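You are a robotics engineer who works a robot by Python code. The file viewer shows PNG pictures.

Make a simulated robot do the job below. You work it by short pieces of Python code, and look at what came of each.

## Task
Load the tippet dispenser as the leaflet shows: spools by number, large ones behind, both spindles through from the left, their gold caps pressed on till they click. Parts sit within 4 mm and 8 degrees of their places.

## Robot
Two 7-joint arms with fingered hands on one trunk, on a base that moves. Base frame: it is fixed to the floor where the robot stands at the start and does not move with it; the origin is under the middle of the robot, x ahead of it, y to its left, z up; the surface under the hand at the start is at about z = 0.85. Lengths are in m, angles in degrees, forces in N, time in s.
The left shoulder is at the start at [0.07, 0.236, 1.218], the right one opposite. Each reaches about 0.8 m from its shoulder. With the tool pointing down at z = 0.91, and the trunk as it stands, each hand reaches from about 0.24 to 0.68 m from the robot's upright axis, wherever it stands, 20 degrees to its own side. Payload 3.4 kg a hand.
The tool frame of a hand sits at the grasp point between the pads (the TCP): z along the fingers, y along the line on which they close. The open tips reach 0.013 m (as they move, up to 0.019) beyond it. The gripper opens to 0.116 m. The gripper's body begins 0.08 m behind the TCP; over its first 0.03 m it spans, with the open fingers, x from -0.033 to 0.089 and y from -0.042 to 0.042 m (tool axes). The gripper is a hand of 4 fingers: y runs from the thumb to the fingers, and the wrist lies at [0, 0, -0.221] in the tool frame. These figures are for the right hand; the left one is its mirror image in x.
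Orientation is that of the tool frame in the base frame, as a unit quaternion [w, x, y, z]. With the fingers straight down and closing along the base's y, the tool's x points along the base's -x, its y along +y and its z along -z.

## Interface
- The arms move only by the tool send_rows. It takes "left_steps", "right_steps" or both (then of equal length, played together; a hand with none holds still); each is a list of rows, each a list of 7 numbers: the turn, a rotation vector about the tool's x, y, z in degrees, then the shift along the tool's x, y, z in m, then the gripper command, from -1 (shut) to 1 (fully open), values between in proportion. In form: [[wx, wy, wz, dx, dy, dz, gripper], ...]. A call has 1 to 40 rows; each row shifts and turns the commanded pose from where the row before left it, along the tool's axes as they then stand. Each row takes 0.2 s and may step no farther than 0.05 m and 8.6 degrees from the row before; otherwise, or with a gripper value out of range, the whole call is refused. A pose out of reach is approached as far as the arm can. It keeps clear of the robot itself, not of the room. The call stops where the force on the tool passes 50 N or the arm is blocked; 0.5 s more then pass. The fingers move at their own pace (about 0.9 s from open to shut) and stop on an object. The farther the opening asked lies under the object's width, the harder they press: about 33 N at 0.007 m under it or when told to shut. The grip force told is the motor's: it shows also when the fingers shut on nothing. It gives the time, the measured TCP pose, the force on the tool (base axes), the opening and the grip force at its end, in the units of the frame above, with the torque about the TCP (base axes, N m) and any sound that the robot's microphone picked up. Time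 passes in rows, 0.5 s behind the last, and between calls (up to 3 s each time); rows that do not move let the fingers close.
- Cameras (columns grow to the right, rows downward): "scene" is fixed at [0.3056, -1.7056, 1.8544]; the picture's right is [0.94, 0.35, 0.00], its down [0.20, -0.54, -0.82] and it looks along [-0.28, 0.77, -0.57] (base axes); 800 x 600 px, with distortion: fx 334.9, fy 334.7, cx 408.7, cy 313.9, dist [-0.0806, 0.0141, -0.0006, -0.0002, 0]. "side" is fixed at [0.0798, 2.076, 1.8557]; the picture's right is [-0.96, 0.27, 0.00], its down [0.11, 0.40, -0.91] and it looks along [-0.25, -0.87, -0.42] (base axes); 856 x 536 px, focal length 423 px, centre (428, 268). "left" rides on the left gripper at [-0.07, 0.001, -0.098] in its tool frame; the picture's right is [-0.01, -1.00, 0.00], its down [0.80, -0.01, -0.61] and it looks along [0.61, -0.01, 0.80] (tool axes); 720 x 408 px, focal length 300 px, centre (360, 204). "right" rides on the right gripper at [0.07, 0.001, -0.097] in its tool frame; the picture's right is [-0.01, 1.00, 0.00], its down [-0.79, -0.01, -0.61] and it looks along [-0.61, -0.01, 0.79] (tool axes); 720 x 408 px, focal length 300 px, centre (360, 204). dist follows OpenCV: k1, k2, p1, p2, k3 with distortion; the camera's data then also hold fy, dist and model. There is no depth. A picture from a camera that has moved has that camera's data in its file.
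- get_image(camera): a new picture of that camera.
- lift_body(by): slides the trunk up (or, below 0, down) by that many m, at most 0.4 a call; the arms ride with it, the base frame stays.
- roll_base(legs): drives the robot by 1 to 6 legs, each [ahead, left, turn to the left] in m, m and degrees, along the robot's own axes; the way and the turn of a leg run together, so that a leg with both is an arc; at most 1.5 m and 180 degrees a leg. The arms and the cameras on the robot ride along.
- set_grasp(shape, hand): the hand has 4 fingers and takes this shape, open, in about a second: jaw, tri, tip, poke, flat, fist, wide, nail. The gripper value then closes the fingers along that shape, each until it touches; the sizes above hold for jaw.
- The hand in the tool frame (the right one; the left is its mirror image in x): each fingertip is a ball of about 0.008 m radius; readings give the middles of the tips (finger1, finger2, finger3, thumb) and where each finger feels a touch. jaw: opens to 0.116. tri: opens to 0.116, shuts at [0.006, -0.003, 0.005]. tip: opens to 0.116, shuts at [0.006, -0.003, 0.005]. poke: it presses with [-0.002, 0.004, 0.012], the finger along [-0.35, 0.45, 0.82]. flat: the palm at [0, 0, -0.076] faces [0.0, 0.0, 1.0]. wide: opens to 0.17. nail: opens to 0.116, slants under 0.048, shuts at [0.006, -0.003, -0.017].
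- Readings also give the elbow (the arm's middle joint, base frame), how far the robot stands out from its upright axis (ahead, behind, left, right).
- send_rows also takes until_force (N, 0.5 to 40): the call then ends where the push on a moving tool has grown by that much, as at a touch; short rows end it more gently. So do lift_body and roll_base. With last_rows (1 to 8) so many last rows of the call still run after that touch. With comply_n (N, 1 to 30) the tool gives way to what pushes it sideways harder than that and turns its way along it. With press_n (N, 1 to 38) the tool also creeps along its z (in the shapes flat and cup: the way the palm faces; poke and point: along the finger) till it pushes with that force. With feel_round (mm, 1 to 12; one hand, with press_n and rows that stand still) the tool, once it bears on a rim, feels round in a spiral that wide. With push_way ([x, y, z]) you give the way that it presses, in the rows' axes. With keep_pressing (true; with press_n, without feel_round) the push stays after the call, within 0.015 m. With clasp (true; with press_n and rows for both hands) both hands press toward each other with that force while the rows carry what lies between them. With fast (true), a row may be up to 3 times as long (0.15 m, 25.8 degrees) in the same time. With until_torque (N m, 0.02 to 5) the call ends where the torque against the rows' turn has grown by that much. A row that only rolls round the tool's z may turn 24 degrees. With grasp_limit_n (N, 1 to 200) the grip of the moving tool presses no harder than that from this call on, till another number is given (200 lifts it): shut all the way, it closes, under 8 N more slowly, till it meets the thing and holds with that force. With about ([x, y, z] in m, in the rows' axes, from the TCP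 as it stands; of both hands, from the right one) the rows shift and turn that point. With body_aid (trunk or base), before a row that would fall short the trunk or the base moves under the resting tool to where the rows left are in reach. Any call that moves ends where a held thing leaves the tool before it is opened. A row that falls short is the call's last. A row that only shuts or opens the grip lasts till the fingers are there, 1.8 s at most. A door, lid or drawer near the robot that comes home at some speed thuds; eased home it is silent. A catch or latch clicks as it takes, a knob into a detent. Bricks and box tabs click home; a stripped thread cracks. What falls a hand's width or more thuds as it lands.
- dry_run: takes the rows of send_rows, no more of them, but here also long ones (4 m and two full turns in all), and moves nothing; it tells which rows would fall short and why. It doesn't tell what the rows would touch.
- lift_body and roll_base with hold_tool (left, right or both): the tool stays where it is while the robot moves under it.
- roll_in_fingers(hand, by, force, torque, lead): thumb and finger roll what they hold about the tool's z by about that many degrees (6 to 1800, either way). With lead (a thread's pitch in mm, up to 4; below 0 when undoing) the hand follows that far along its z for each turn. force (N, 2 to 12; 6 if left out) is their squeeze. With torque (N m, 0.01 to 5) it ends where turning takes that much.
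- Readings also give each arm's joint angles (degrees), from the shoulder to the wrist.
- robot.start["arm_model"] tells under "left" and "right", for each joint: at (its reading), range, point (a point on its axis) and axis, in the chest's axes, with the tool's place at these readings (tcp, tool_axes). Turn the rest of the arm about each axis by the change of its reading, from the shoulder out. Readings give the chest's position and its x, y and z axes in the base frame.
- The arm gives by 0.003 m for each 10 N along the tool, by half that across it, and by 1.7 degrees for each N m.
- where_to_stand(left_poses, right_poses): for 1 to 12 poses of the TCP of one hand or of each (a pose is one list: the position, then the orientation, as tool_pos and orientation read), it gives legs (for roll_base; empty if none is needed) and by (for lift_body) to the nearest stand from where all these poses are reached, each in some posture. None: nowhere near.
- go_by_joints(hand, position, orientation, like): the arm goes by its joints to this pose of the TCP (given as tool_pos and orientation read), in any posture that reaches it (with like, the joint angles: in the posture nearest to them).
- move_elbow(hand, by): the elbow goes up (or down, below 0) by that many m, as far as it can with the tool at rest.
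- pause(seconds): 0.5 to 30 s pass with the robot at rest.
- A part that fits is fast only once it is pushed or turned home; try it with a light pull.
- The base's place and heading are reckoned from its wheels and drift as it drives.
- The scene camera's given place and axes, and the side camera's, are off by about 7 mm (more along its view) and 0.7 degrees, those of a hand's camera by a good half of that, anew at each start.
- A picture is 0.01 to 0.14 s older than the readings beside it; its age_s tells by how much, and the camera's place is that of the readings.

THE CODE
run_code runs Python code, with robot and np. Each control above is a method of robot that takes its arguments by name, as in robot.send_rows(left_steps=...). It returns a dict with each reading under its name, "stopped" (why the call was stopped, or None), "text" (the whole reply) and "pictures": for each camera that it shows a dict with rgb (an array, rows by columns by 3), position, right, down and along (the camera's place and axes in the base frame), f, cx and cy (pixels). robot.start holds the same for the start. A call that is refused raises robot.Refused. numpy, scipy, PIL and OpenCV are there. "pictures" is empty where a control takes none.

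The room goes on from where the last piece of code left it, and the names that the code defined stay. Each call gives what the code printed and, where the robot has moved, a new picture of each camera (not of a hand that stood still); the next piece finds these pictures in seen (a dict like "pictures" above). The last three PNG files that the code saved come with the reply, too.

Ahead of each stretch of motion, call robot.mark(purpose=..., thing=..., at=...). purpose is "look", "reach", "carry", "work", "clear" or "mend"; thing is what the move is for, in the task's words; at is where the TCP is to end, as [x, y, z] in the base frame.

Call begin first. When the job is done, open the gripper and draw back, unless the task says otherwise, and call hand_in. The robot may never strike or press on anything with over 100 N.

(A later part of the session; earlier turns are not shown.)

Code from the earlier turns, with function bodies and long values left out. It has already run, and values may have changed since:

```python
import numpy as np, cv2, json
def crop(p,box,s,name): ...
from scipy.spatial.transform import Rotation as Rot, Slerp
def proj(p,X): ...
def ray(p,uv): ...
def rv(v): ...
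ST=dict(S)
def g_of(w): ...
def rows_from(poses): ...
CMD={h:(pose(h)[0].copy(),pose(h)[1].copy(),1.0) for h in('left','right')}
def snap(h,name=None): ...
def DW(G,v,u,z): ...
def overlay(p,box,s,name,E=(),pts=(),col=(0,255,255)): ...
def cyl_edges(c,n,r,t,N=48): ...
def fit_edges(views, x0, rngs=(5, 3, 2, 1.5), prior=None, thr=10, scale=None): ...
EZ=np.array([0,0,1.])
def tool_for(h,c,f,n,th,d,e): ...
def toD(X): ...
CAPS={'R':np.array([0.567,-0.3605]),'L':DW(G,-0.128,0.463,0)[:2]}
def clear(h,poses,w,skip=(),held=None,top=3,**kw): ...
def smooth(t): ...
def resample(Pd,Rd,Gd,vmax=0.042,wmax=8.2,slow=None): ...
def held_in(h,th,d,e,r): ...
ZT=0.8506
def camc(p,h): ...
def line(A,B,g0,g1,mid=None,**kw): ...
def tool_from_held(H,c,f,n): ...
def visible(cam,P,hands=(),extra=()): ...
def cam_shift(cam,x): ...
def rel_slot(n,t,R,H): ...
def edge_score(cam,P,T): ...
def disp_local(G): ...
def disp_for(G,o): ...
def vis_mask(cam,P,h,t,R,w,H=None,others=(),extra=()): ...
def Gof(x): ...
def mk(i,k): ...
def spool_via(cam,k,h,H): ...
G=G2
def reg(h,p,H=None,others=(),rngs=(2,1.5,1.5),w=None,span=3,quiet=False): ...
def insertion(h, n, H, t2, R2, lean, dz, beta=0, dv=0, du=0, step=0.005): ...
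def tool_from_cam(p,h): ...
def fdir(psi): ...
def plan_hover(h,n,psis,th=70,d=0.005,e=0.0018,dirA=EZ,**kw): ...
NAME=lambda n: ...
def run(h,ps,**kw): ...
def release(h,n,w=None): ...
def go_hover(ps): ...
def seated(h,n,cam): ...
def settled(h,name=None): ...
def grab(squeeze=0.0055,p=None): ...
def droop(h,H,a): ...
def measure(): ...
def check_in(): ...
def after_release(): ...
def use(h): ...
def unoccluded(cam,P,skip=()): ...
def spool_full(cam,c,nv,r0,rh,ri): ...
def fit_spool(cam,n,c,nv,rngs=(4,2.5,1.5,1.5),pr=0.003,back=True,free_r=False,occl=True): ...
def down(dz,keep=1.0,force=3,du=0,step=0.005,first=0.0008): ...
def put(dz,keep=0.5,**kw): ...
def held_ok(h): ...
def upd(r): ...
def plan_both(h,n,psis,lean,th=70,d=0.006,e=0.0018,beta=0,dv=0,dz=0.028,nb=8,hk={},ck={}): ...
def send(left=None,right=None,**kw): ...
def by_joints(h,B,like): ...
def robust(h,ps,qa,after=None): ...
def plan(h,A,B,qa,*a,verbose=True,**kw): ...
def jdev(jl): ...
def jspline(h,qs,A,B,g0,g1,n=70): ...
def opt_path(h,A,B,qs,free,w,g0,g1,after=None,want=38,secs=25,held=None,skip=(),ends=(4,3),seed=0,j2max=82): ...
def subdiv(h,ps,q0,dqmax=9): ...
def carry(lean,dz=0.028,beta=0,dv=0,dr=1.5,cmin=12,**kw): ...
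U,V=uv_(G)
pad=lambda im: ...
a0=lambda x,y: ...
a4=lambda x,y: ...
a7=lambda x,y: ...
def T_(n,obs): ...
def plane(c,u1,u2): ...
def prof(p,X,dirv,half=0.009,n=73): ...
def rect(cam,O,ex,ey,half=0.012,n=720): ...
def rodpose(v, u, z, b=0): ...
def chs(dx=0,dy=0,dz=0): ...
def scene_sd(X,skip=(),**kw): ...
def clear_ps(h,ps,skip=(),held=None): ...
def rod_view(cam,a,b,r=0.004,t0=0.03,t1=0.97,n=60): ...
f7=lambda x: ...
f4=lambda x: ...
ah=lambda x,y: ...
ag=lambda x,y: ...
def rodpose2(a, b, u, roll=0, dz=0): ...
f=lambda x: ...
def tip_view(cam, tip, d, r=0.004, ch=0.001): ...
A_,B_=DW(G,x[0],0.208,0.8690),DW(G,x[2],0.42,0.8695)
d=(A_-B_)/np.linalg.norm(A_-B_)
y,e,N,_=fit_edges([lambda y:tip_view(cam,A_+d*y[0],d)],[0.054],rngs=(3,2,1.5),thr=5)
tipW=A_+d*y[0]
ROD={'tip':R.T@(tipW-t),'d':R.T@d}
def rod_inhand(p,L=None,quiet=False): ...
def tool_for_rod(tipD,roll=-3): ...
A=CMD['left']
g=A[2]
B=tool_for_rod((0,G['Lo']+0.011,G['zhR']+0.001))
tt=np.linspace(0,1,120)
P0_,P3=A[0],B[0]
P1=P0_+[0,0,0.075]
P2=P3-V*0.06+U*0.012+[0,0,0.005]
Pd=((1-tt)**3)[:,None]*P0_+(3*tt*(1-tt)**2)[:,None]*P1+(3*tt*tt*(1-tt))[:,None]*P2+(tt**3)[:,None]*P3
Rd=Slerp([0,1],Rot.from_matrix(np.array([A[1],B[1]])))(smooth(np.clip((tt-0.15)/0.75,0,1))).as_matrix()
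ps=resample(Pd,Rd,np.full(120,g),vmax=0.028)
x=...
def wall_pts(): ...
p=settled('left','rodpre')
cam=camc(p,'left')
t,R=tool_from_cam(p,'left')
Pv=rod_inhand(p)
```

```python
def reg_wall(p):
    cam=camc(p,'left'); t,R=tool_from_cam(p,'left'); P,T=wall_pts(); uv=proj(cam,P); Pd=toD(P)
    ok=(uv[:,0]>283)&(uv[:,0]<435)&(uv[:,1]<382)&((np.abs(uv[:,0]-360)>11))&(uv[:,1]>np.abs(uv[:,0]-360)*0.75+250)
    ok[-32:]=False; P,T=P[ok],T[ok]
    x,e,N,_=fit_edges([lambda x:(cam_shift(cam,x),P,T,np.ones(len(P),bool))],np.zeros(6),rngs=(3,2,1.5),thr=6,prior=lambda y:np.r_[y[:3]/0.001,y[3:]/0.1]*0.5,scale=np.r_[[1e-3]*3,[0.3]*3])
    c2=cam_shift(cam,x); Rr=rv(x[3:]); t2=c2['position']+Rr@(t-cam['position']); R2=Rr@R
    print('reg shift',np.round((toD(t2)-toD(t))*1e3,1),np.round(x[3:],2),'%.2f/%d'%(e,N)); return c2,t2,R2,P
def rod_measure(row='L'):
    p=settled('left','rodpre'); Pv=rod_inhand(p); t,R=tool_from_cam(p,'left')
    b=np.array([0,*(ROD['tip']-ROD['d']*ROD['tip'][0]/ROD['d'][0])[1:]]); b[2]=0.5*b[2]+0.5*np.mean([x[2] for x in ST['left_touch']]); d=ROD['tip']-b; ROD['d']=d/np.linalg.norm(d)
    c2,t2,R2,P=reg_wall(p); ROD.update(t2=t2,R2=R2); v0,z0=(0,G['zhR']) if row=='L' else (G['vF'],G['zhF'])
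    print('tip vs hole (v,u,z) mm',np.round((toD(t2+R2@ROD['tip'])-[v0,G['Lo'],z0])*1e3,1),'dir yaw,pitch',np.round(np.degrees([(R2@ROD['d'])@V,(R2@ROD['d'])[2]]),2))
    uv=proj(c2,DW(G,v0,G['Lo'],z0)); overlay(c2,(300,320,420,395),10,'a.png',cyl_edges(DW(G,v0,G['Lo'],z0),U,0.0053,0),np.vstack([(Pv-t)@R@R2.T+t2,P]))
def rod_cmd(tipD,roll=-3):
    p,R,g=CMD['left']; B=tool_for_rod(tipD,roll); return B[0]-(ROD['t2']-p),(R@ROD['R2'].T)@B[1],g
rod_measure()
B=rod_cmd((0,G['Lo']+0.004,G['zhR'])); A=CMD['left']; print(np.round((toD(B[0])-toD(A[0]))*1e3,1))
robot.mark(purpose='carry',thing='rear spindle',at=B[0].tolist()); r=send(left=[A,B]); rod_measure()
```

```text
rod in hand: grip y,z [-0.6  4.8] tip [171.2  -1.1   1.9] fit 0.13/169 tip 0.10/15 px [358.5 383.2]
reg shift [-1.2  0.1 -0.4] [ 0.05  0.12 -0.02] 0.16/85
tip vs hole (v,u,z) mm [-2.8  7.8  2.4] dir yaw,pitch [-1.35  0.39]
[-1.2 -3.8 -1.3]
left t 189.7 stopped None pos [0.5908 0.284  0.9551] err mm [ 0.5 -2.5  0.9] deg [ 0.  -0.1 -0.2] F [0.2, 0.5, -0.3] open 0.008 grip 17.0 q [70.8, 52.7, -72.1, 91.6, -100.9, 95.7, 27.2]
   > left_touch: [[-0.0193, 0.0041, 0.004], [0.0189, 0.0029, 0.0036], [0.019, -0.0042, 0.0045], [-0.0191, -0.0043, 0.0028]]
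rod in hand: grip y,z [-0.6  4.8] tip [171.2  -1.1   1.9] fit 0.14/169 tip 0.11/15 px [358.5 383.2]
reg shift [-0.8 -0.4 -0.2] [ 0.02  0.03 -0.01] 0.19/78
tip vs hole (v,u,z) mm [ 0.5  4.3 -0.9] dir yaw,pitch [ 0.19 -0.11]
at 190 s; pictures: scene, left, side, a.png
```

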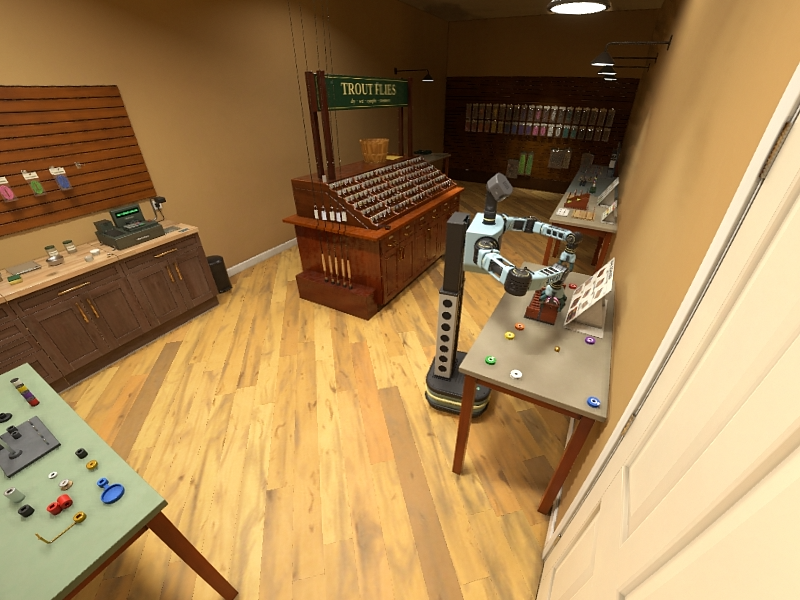

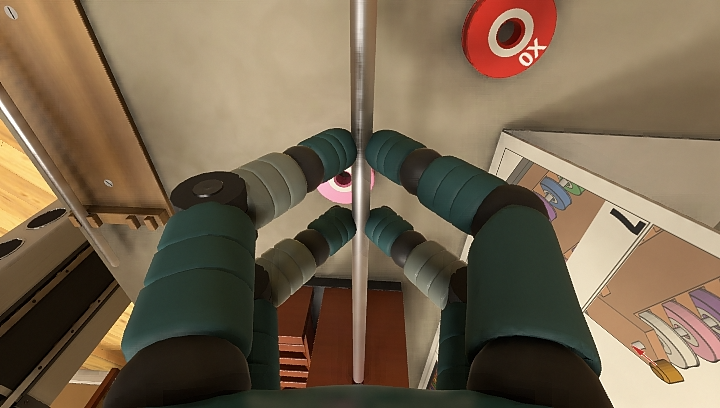

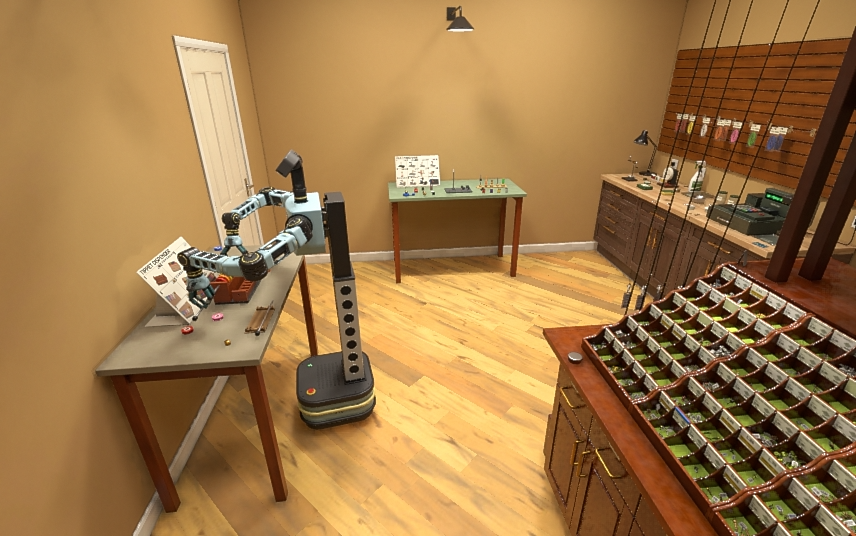

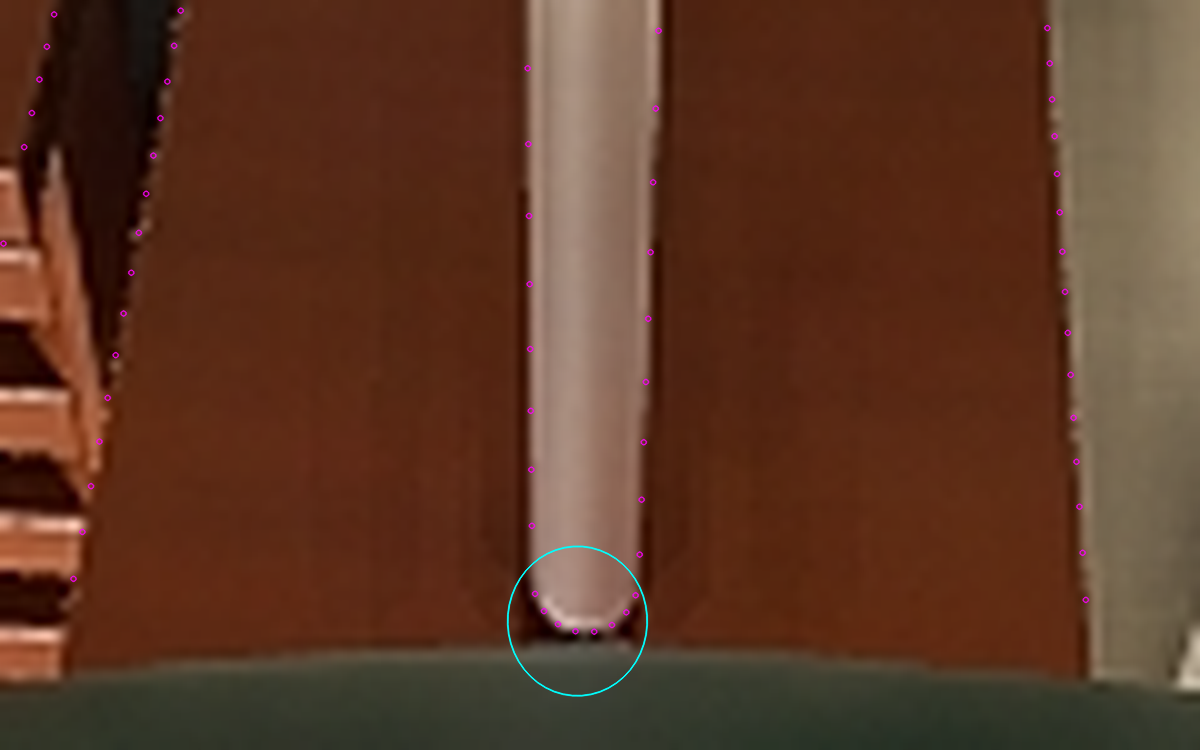

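```python
B=rod_cmd((-0.0002,G['Lo']+0.002,G['zhR']-0.0002)); A=CMD['left']; B=(B[0],A[1],A[2])
ps=[A,B]+[(B[0]-U*s,B[1],B[2]) for s in(0.003,0.006,0.010,0.014)]
robot.mark(purpose='work',thing='rear spindle',at=(B[0]-U*0.14).tolist()); r=send(left=ps,until_force=4)
if not r['stopped']:
    p=settled('left','rodin'); cam=camc(p,'left'); t,R=tool_from_cam(p,'left'); c2,t2,R2,P=reg_wall(p); print('hand',np.round(toD(t2+R2@[0,0,0.004]),4)); crop(p,(300,320,420,395),10,'a.png')
```

```text
left t 191.2 stopped None pos [0.5876 0.2685 0.9541] err mm [ 0.2 -2.  -0.5] deg [ 0.  -0.1 -0.2] F [0.4, -0.5, -0.7] open 0.008 grip 16.6 q [70.7, 51.5, -72.2, 93.1, -101.0, 96.0, 29.9]
   > left_touch: [[-0.0187, 0.0033, 0.0041], [0.0188, 0.0033, 0.0029], [0.0185, -0.0038, 0.0044], [-0.0189, -0.0042, 0.0028]]
reg shift [-0.7  0.  -0.5] [ 0.03  0.02 -0.02] 0.15/76
hand [-0.0018  0.291   0.9501]
at 191 s; pictures: scene, left, side, a.png
```

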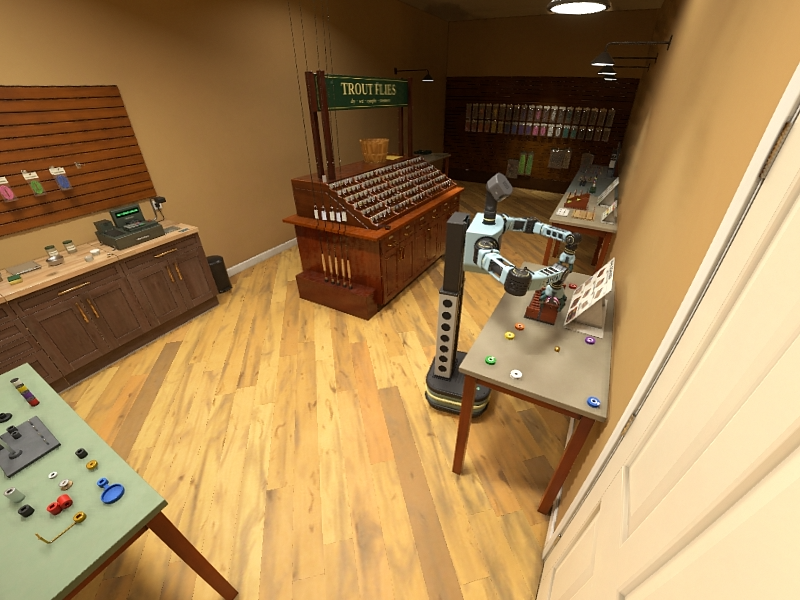

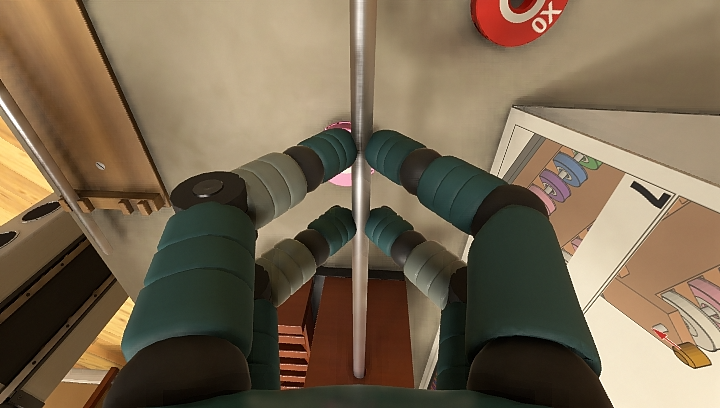

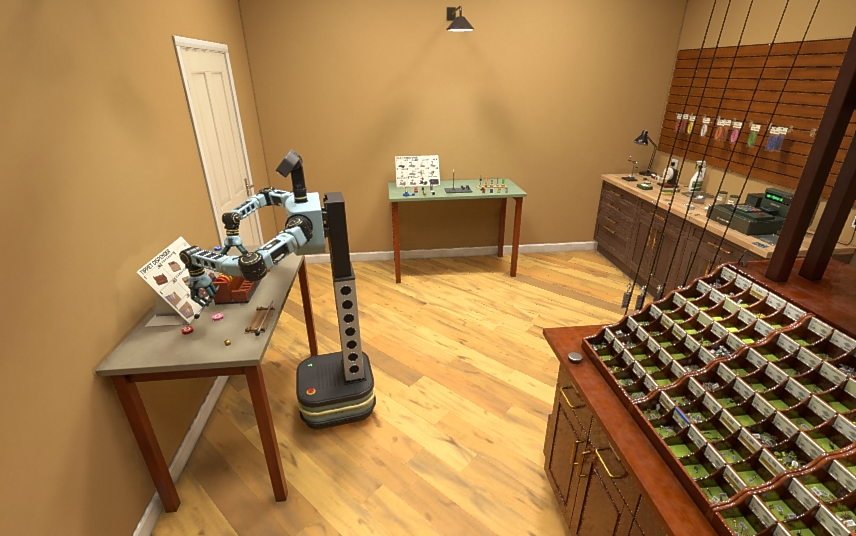

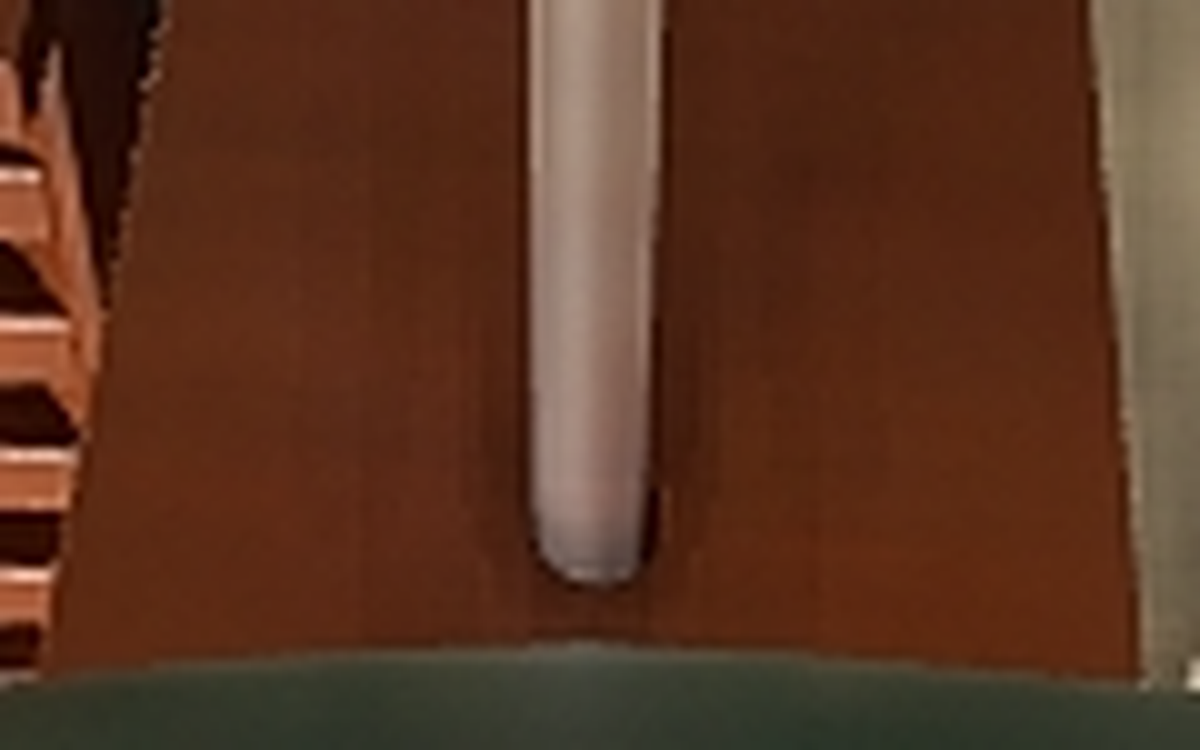

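```python
A=CMD['left']; D_=0.291-0.167; N=16
ps=[A]+[(A[0]-U*D_*k/N+(V*0.0008+EZ*0.0003)*min(1,k/2),A[1],A[2]) for k in range(1,N+1)]
print(robot.dry_run(left_steps=rows_from(ps))['text'][:40],clear('left',ps[-1:],0.008))
robot.mark(purpose='work',thing='rear spindle',at=ps[-1][0].tolist()); r=send(left=ps,until_force=5)
p=settled('left','rodin'); cam=camc(p,'left'); t,R=tool_from_cam(p,'left'); print('hand',np.round(toD(t+R@[0,0,0.004]),4),ST['left_torque']); crop(p,(220,0,500,408),2.5,'a.png'); crop(snap('right'),(270,180,470,385),5,'b.png')
```

```text
every row is in reach
left fingertips at [(10.1, 'endR'), (24.0, 'rear'), (30.4, 'pL0')]
left t 197.0 stopped None pos [0.5693 0.1459 0.9536] err mm [ 1.9 -2.2 -1.3] deg [ 0.  -0.1 -0.2] F [0.0, -0.9, -0.6] open 0.008 grip 17.0 q [71.2, 36.7, -74.0, 95.6, -103.0, 98.3, 46.7]
   > left_touch: [[-0.0187, 0.0037, 0.0038], [0.0197, 0.0033, 0.0023], [0.0191, -0.0035, 0.0044], [-0.0192, -0.004, 0.0044]]
hand [0.0005 0.1688 0.9486] [0.01, 0.01, 0.0]
at 197 s; pictures: scene, left, side, a.png, b.png
```

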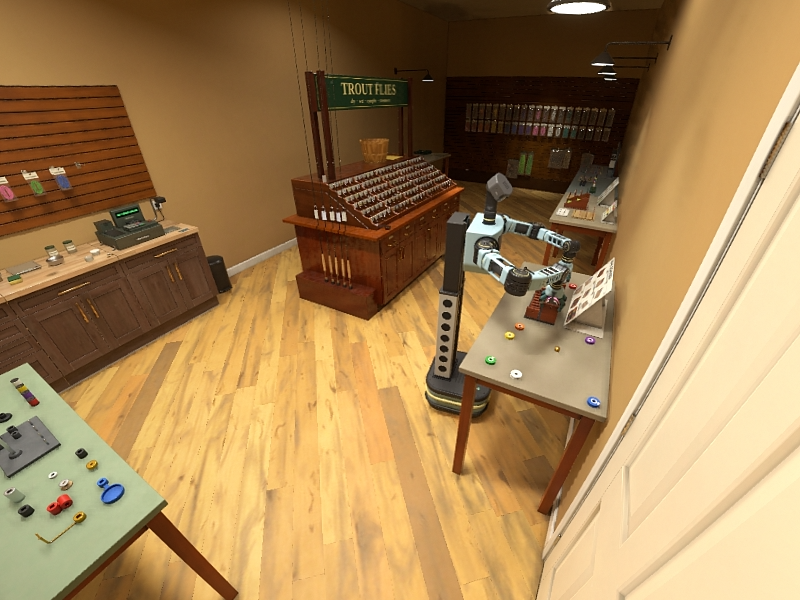

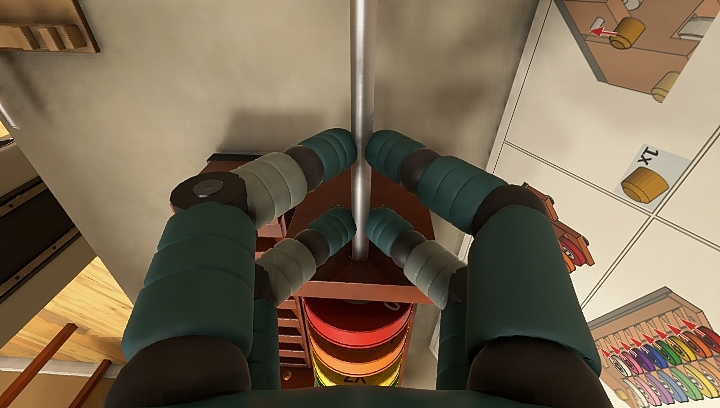

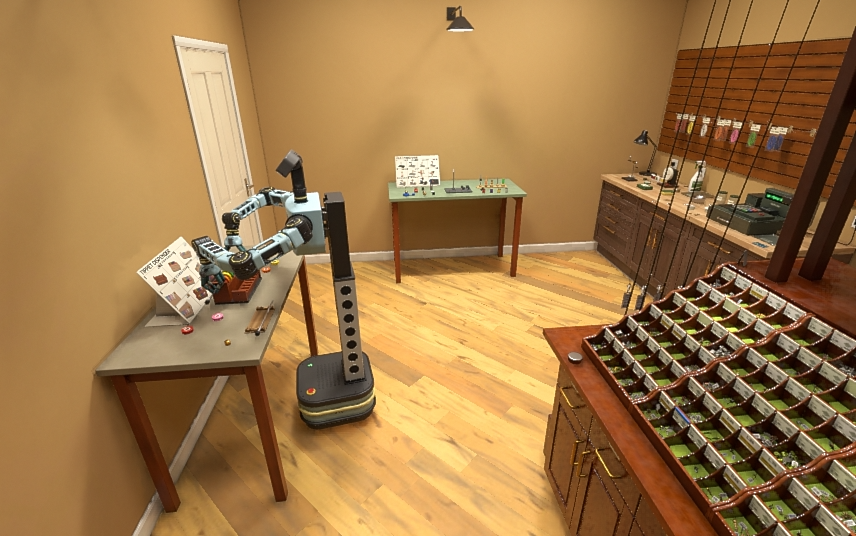

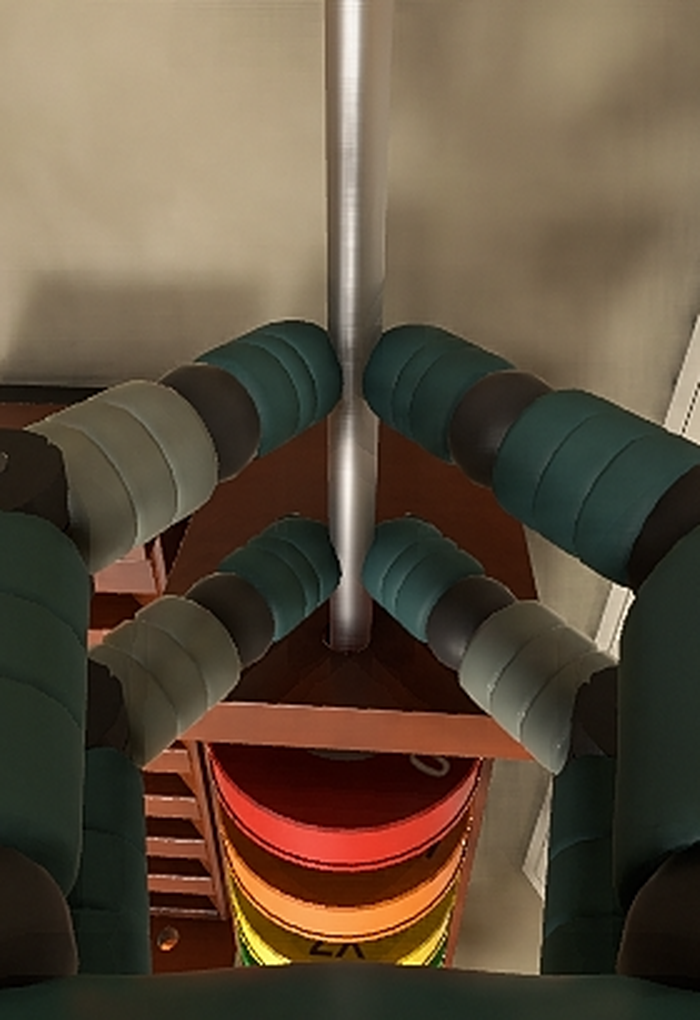

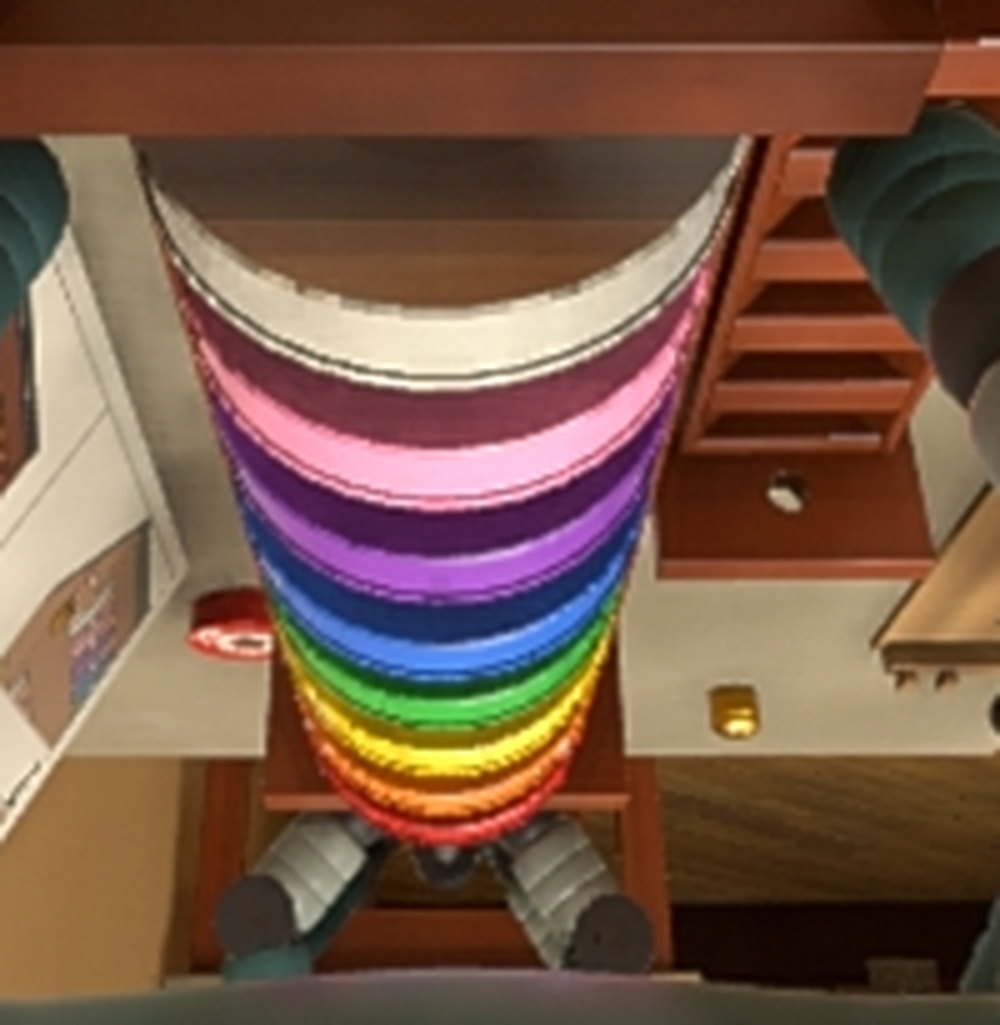

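```python
A=CMD['left']; g=g_of(0.040); B=(A[0]+U*(0.338-0.1688)+EZ*0.0005-V*0.0003,A[1])
ps=[A,(A[0]+EZ*0.001,A[1],g_of(0.02))]+line((A[0]+EZ*0.001,A[1]),B,g,g)[1:]
print(len(ps),robot.dry_run(left_steps=rows_from(ps))['text'][:40],clear('left',ps,0.04))
robot.mark(purpose='reach',thing='knob of the rear spindle',at=B[0].tolist()); r=send(left=ps)
p=settled('left','knob'); cam=camc(p,'left'); t,R=tool_from_cam(p,'left'); c2,t2,R2,P=reg_wall(p); print('hand',np.round(toD(t2+R2@[0,0,0.005]),4))
overlay(c2,(290,190,430,400),5,'a.png',[(DW(G,s,G['Lo'],G['zhR']),DW(G,s,0.28,G['zhR'])) for s in(-0.004,0.004)],[DW(G,0,u,G['zhR']) for u in(0.27,0.28,0.29,0.30)])
```

```text
10 every row is in reach
left fingertips at [(10.1, 'endR'), (23.9, 'rear'), (31.2, 'pL0')]
left t 199.6 stopped None pos [0.5955 0.314  0.9548] err mm [ 0.  -1.  -0.6] deg [ 0.1 -0.2 -0.3] F [-0.2, -0.2, 0.0] open 0.0404 grip 0.1 q [70.3, 54.8, -70.8, 88.5, -101.0, 95.5, 22.0]
reg shift [-0.6  0.4 -0.3] [ 0.06  0.17 -0.01] 0.16/71
hand [-0.0004  0.3381  0.9496]
at 200 s; pictures: scene, left, side, a.png
```

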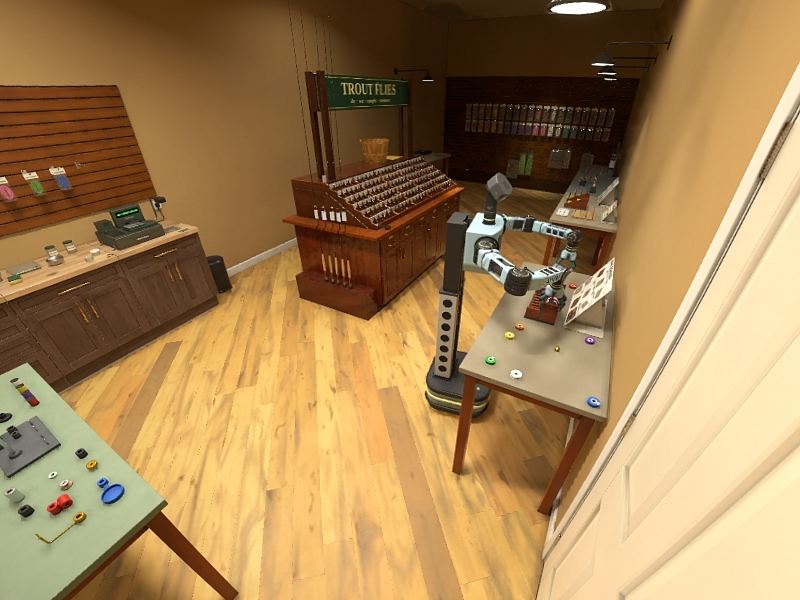

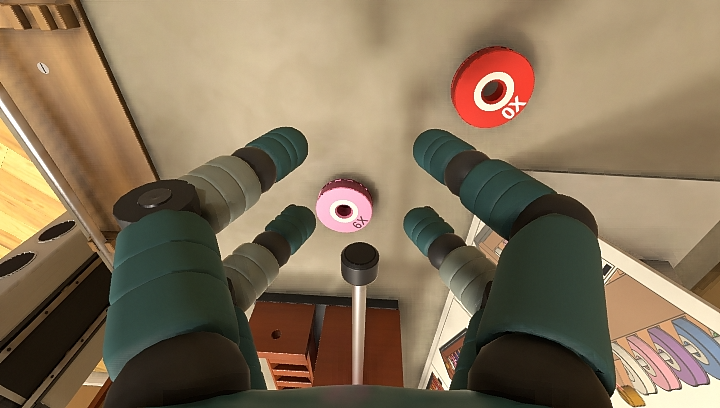

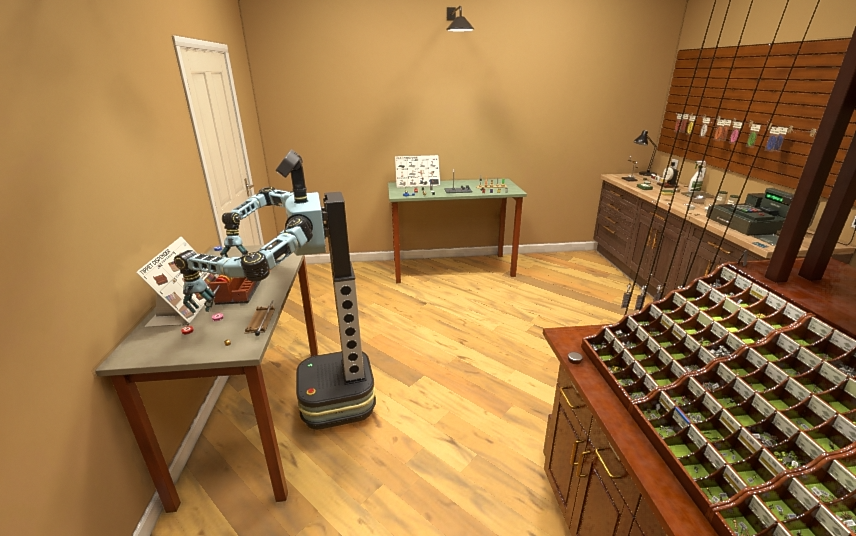

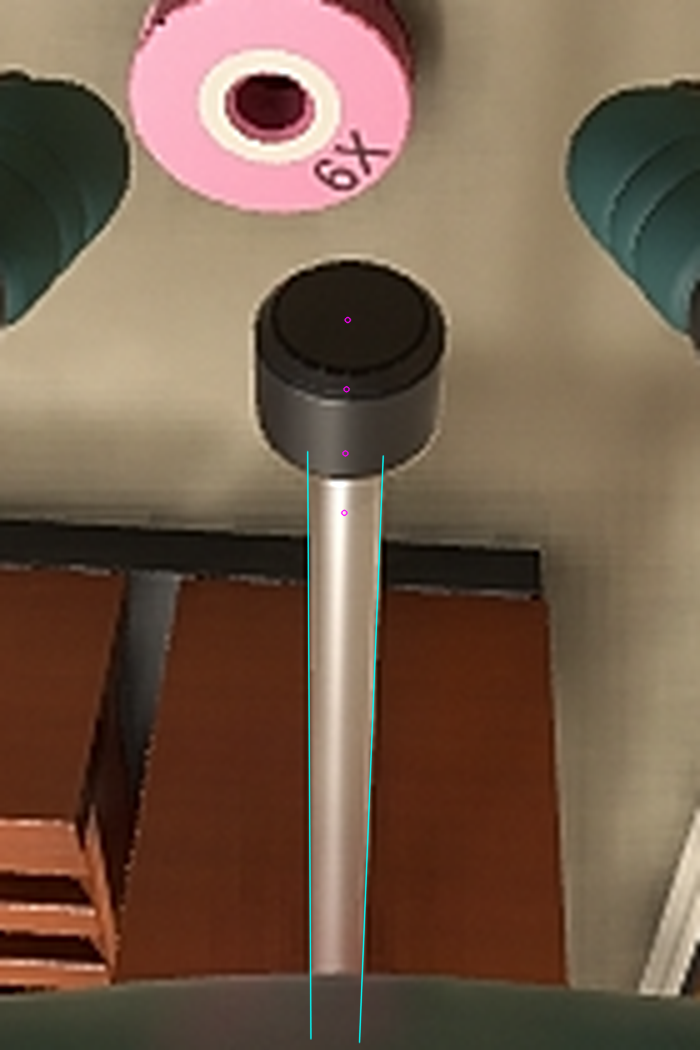

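```python
A=CMD['left']; g=g_of(0.001); D_=0.338-0.167; N=20
ps=[A,(A[0],A[1],g)]+[(A[0]-U*D_*k/N+(EZ*0.001-V*0.0005)*k/N,A[1],g) for k in range(1,N+1)]
robot.mark(purpose='work',thing='rear spindle',at=ps[-1][0].tolist()); r=send(left=ps,until_force=6); print(ST['left_fingertips'])
p=settled('left','knob2'); cam=camc(p,'left'); t,R=tool_from_cam(p,'left'); print('hand',np.round(toD(t+R@[0,0,0.005]),4)); crop(p,(260,110,460,330),4,'a.png'); pr=snap('right','tipR'); crop(pr,(270,90,470,290),5,'b.png')
```

```text
left t 208.7 stopped None pos [0.5664 0.1488 0.9578] err mm [0.1 2.3 1.4] deg [ 0.  -0.1 -0. ] F [2.2, 3.7, 0.9] open 0.0001 grip 32.9 q [73.1, 37.4, -75.5, 96.5, -101.4, 98.0, 47.5]
[[-0.0185, 0.006, 0.0045], [0.0186, 0.0046, 0.0031], [0.0188, -0.0038, 0.0045], [-0.0192, -0.0031, 0.003]]
hand [-0.0012  0.1708  0.9515]
at 209 s; pictures: scene, left, side, a.png, b.png
```

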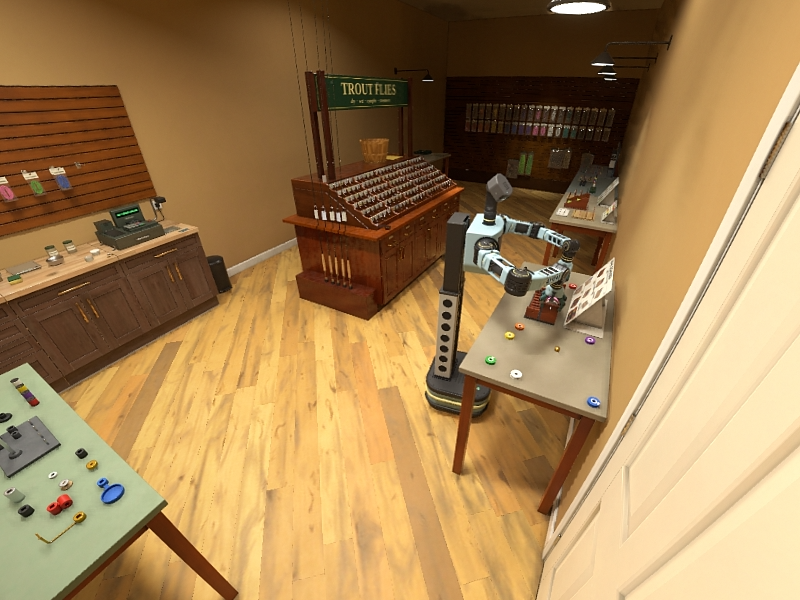

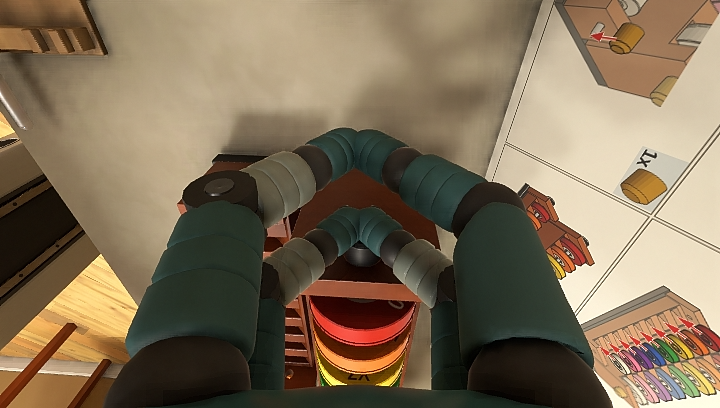

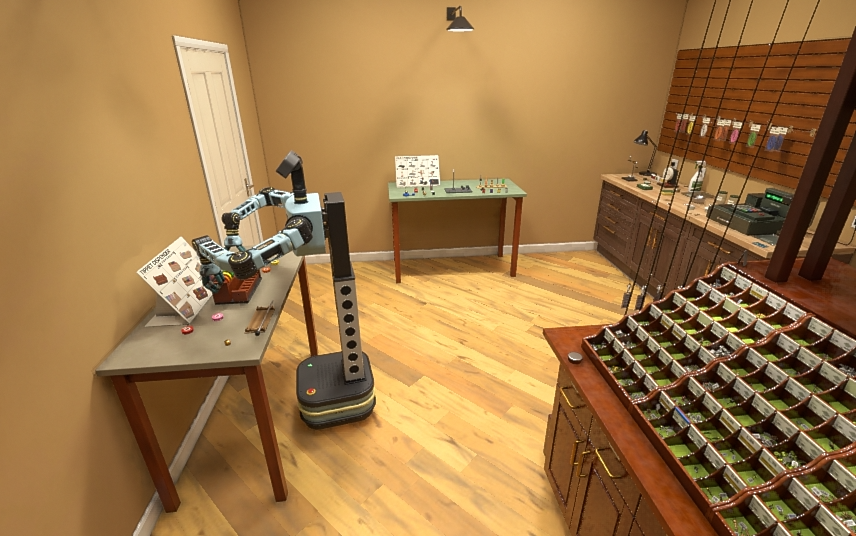

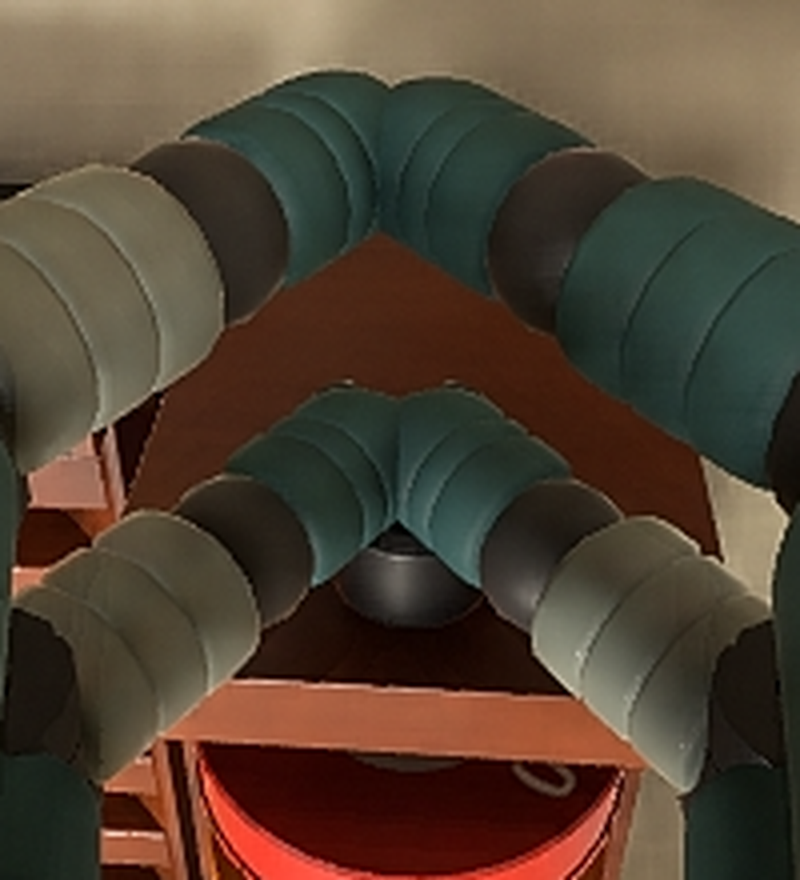

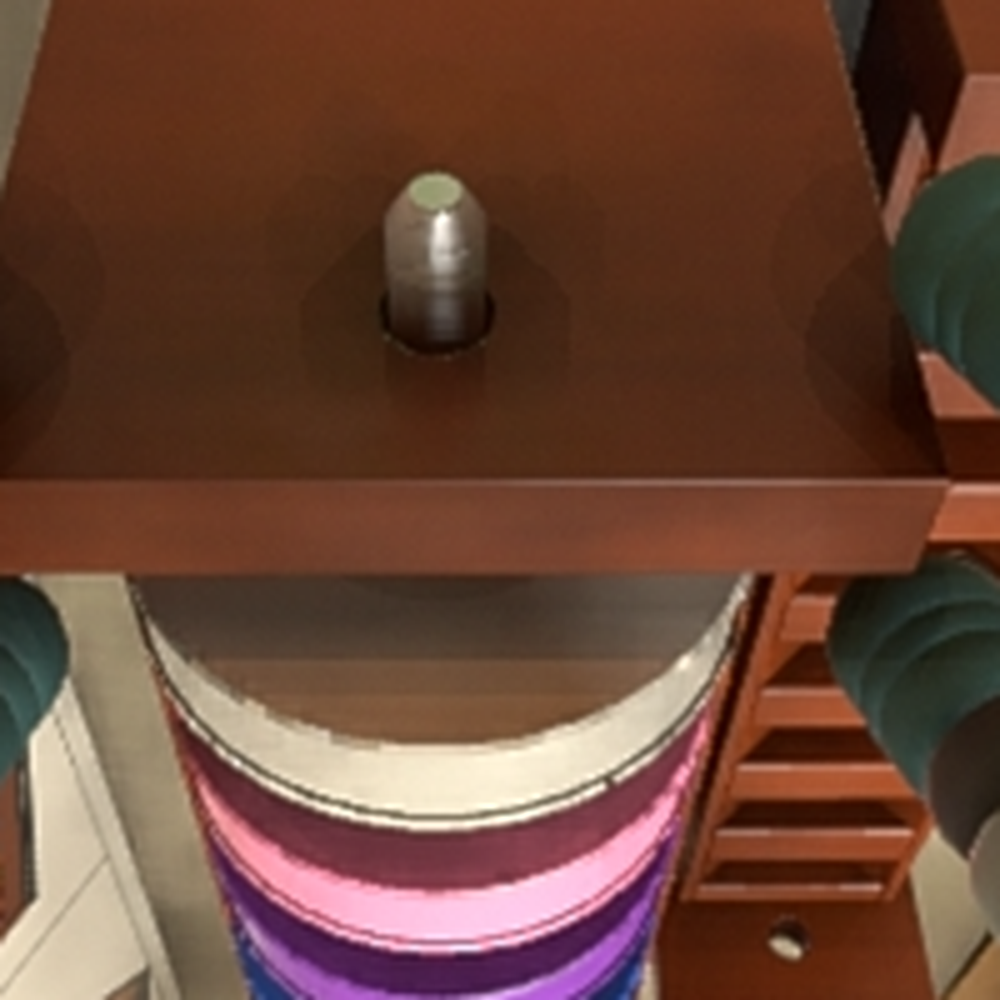

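```python
c2,t2,R2,Pv=reg('right',pr)
bb=lambda x,y: np.array([270+x/5,90+y/5])
d=ray(c2,bb(436,191)); s=(G['zhR']-0.0002-c2['position'][2])/d[2]; Xt=c2['position']+d*s; print('tip',toD(Xt),'flat dia',np.linalg.norm(ray(c2,bb(410,191))-ray(c2,bb(462,191)))*s)
UT=toD(Xt)[1]
RC,HC=0.0095,0.019
def cap_pick(k,psi,th=70,e=0.0115,h='right'):
    a=np.radians(psi); return tool_for(h,np.array([*CAPS[k],ZT]),np.array([np.cos(a),np.sin(a),0]),EZ,th,0,e)
def cap_place(H,mouthD,beta=0):
    b=np.radians(beta); return tool_from_held(H,DW(G,*mouthD),-EZ*np.cos(b)+V*np.sin(b),-U)
Hc=held_in('right',70,0,0.0115,RC); q=ST['right_joint angles']; A=CMD['right']; res=[]
Bc=cap_place(Hc,(0,UT-0.012,G['zhR'])); Bc2=cap_place(Hc,(0,-G['Lo'],G['zhR']))
print(clear('right',[Bc2],0.012))
for psi in(0,15,30,45,60,75,90):
    pk=cap_pick('R',psi); hov=(pk[0]+[0,0,0.026]-0.008*fdir(psi),pk[1]); c=clear('right',[pk],0.04,skip=('capR',),top=2)
    rr=plan('right',A,hov,q,A[2],g_of(0.04),0.068,after=pk,verbose=False,nb=4,cmin=2,ups=(0.10,0.14,0.18))
    if not rr: print(psi,'none',c); continue
    r=rr[0]; r2=plan('right',pk,Bc,r['qend'],0,0,0.012,skip=('capR',),after=Bc2,verbose=False,nb=3,cmin=6,ups=(0.06,0.1),dirB=-U*0.8+EZ*0.3)
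    print(psi,c,'go',r['n'],'m %.0f j%d'%(r['m'],r['j']),r['rob'],r['clm'],np.round(r['qend']),'| carry',(r2[0]['n'],round(r2[0]['m']),r2[0]['rob'],np.round(r2[0]['qend'])) if r2 else None); res.append((psi,r,pk))
```

```text
reg shift(v,u,z) mm [ 0.5  1.8 -0.7] turn [ 0.11 -0.13 -0.04] fit 0.15/161
tip [ 0.0001 -0.1446  0.9504] flat dia 0.003938900546357758
[(3.5, 'endR'), (17.2, 'rear'), (23.8, 'pL7')]
0 [(9.0, 'table'), (39.2, 'S2')] go 33 m 18 j4 (np.float64(0.0), 18, 13, 16) (29.1, 'endR') [ 40.  83. -93. 117. 130.  45.  40.] | carry (32, 24, (np.float64(0.0), 24, 15, 10), array([ 50.,  64., -56., 118., -96.,  78.,  58.]))
15 [(9.0, 'table'), (59.7, 'S2')] go 25 m 12 j3 (np.float64(0.0), 3, 12, 27) (51.6, 'endR') [  81.   86. -134.  110.  -78.  -33. -115.] | carry (20, 3, (np.float64(0.0), 3, 12, 31), array([  83.,   67.,  -93.,  118.,   93.,  -65., -122.]))
30 [(9.0, 'table'), (88.4, 'S3')] go 30 m 26 j4 (np.float64(0.0), 26, 9, 18) (26.6, 'endR') [  56.   86. -106.  100.   56.   29.  104.] | carry (29, 25, (np.float64(0.0), 25, 9, 17), array([ 81.,  67., -91., 118., -87.,  66.,  58.]))
45 [(9.0, 'table'), (61.7, 'S7')] go 29 m 26 j4 (np.float64(0.0), 26, 6, 15) (27.2, 'endR') [  57.   82. -104.   87.   24.   41.  131.] | carry (28, 25, (np.float64(0.0), 25, 6, 13), array([ 79.,  67., -90., 118., -88.,  66.,  58.]))
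60 [(9.0, 'table'), (58.7, 'S7')] go 28 m 24 j7 (np.float64(0.0), 24, 5, 8) (27.5, 'endR') [  59.   74. -103.   71.    9.   59.  141.] | carry (27, 25, (np.float64(0.0), 25, 5, 11), array([ 81.,  67., -91., 118., -87.,  66.,  58.]))
75 [(9.0, 'table'), (81.3, 'S7')] go 27 m 23 j7 (np.float64(0.0), 23, 5, 3) (27.5, 'endR') [  60.   63. -102.   50.   -1.   79.  143.] | carry (25, 25, (np.float64(0.0), 25, 5, 9), array([ 83.,  67., -93., 118., -87.,  65.,  58.]))
90 none [(9.0, 'table'), (115.5, 'S4')]
at 209 s; pictures: none, as the robot has not moved
```

```python
psi=65; pk=cap_pick('R',psi); hov=(pk[0]+[0,0,0.024]-0.008*fdir(psi),pk[1])
rr=plan('right',A,hov,q,A[2],g_of(0.04),0.068,after=pk,nb=4,cmin=2,ups=(0.10,0.14,0.18)); ps=rr[0]['ps']; print(clear_ps('right',ps[1:]),clear_ps('right',ps[4:-3]))
t=robot.dry_run(right_steps=rows_from(ps))['text']; print(t[:60]); assert 'every row is in reach' in t
robot.mark(purpose='reach',thing='gold cap',at=pk[0].tolist()); r=run('right',ps)
p=settled('right','caphov'); cam=camc(p,'right'); u,v=proj(cam,[*CAPS['R'],ZT+0.01]); box=(int(u-45),int(v-45),int(u+45),int(v+45))
overlay(cam,box,10,'a.png',cyl_edges(np.array([*CAPS['R'],ZT+HC/2]),EZ,RC,HC)); print(box,ST['left_force'])
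```

```text
n 27 m 24 j7 rob (np.float64(0.0), 23, 5, 6) (3.1, 'endR') (27.7, 'endR') up 0.1 [  63   75 -103   68    3   65  145]
   n 27 m 24 j7 rob (np.float64(0.0), 23, 5, 6) (3.1, 'endR') (26.9, 'endR') up 0.1 [  63   75 -103   68    3   65  145]
(5.0, 'endR', 0) (27.4, 'endR', 0)
every row is in reach
right fingertips at the last pose, as 
right t 214.6 stopped None pos [ 0.5648 -0.3646  0.9037] err mm [ 0.4 -0.5 -2. ] deg [-0.2  0.1  0.1] F [0.1, 0.4, -1.1] open 0.0401 grip 0.0 q [60.7, 74.8, -100.4, 68.7, 1.6, 64.8, 145.6]
(314, 179, 404, 269) [1.8, 6.4, 0.1]
at 215 s; pictures: scene, right, side, a.png
```

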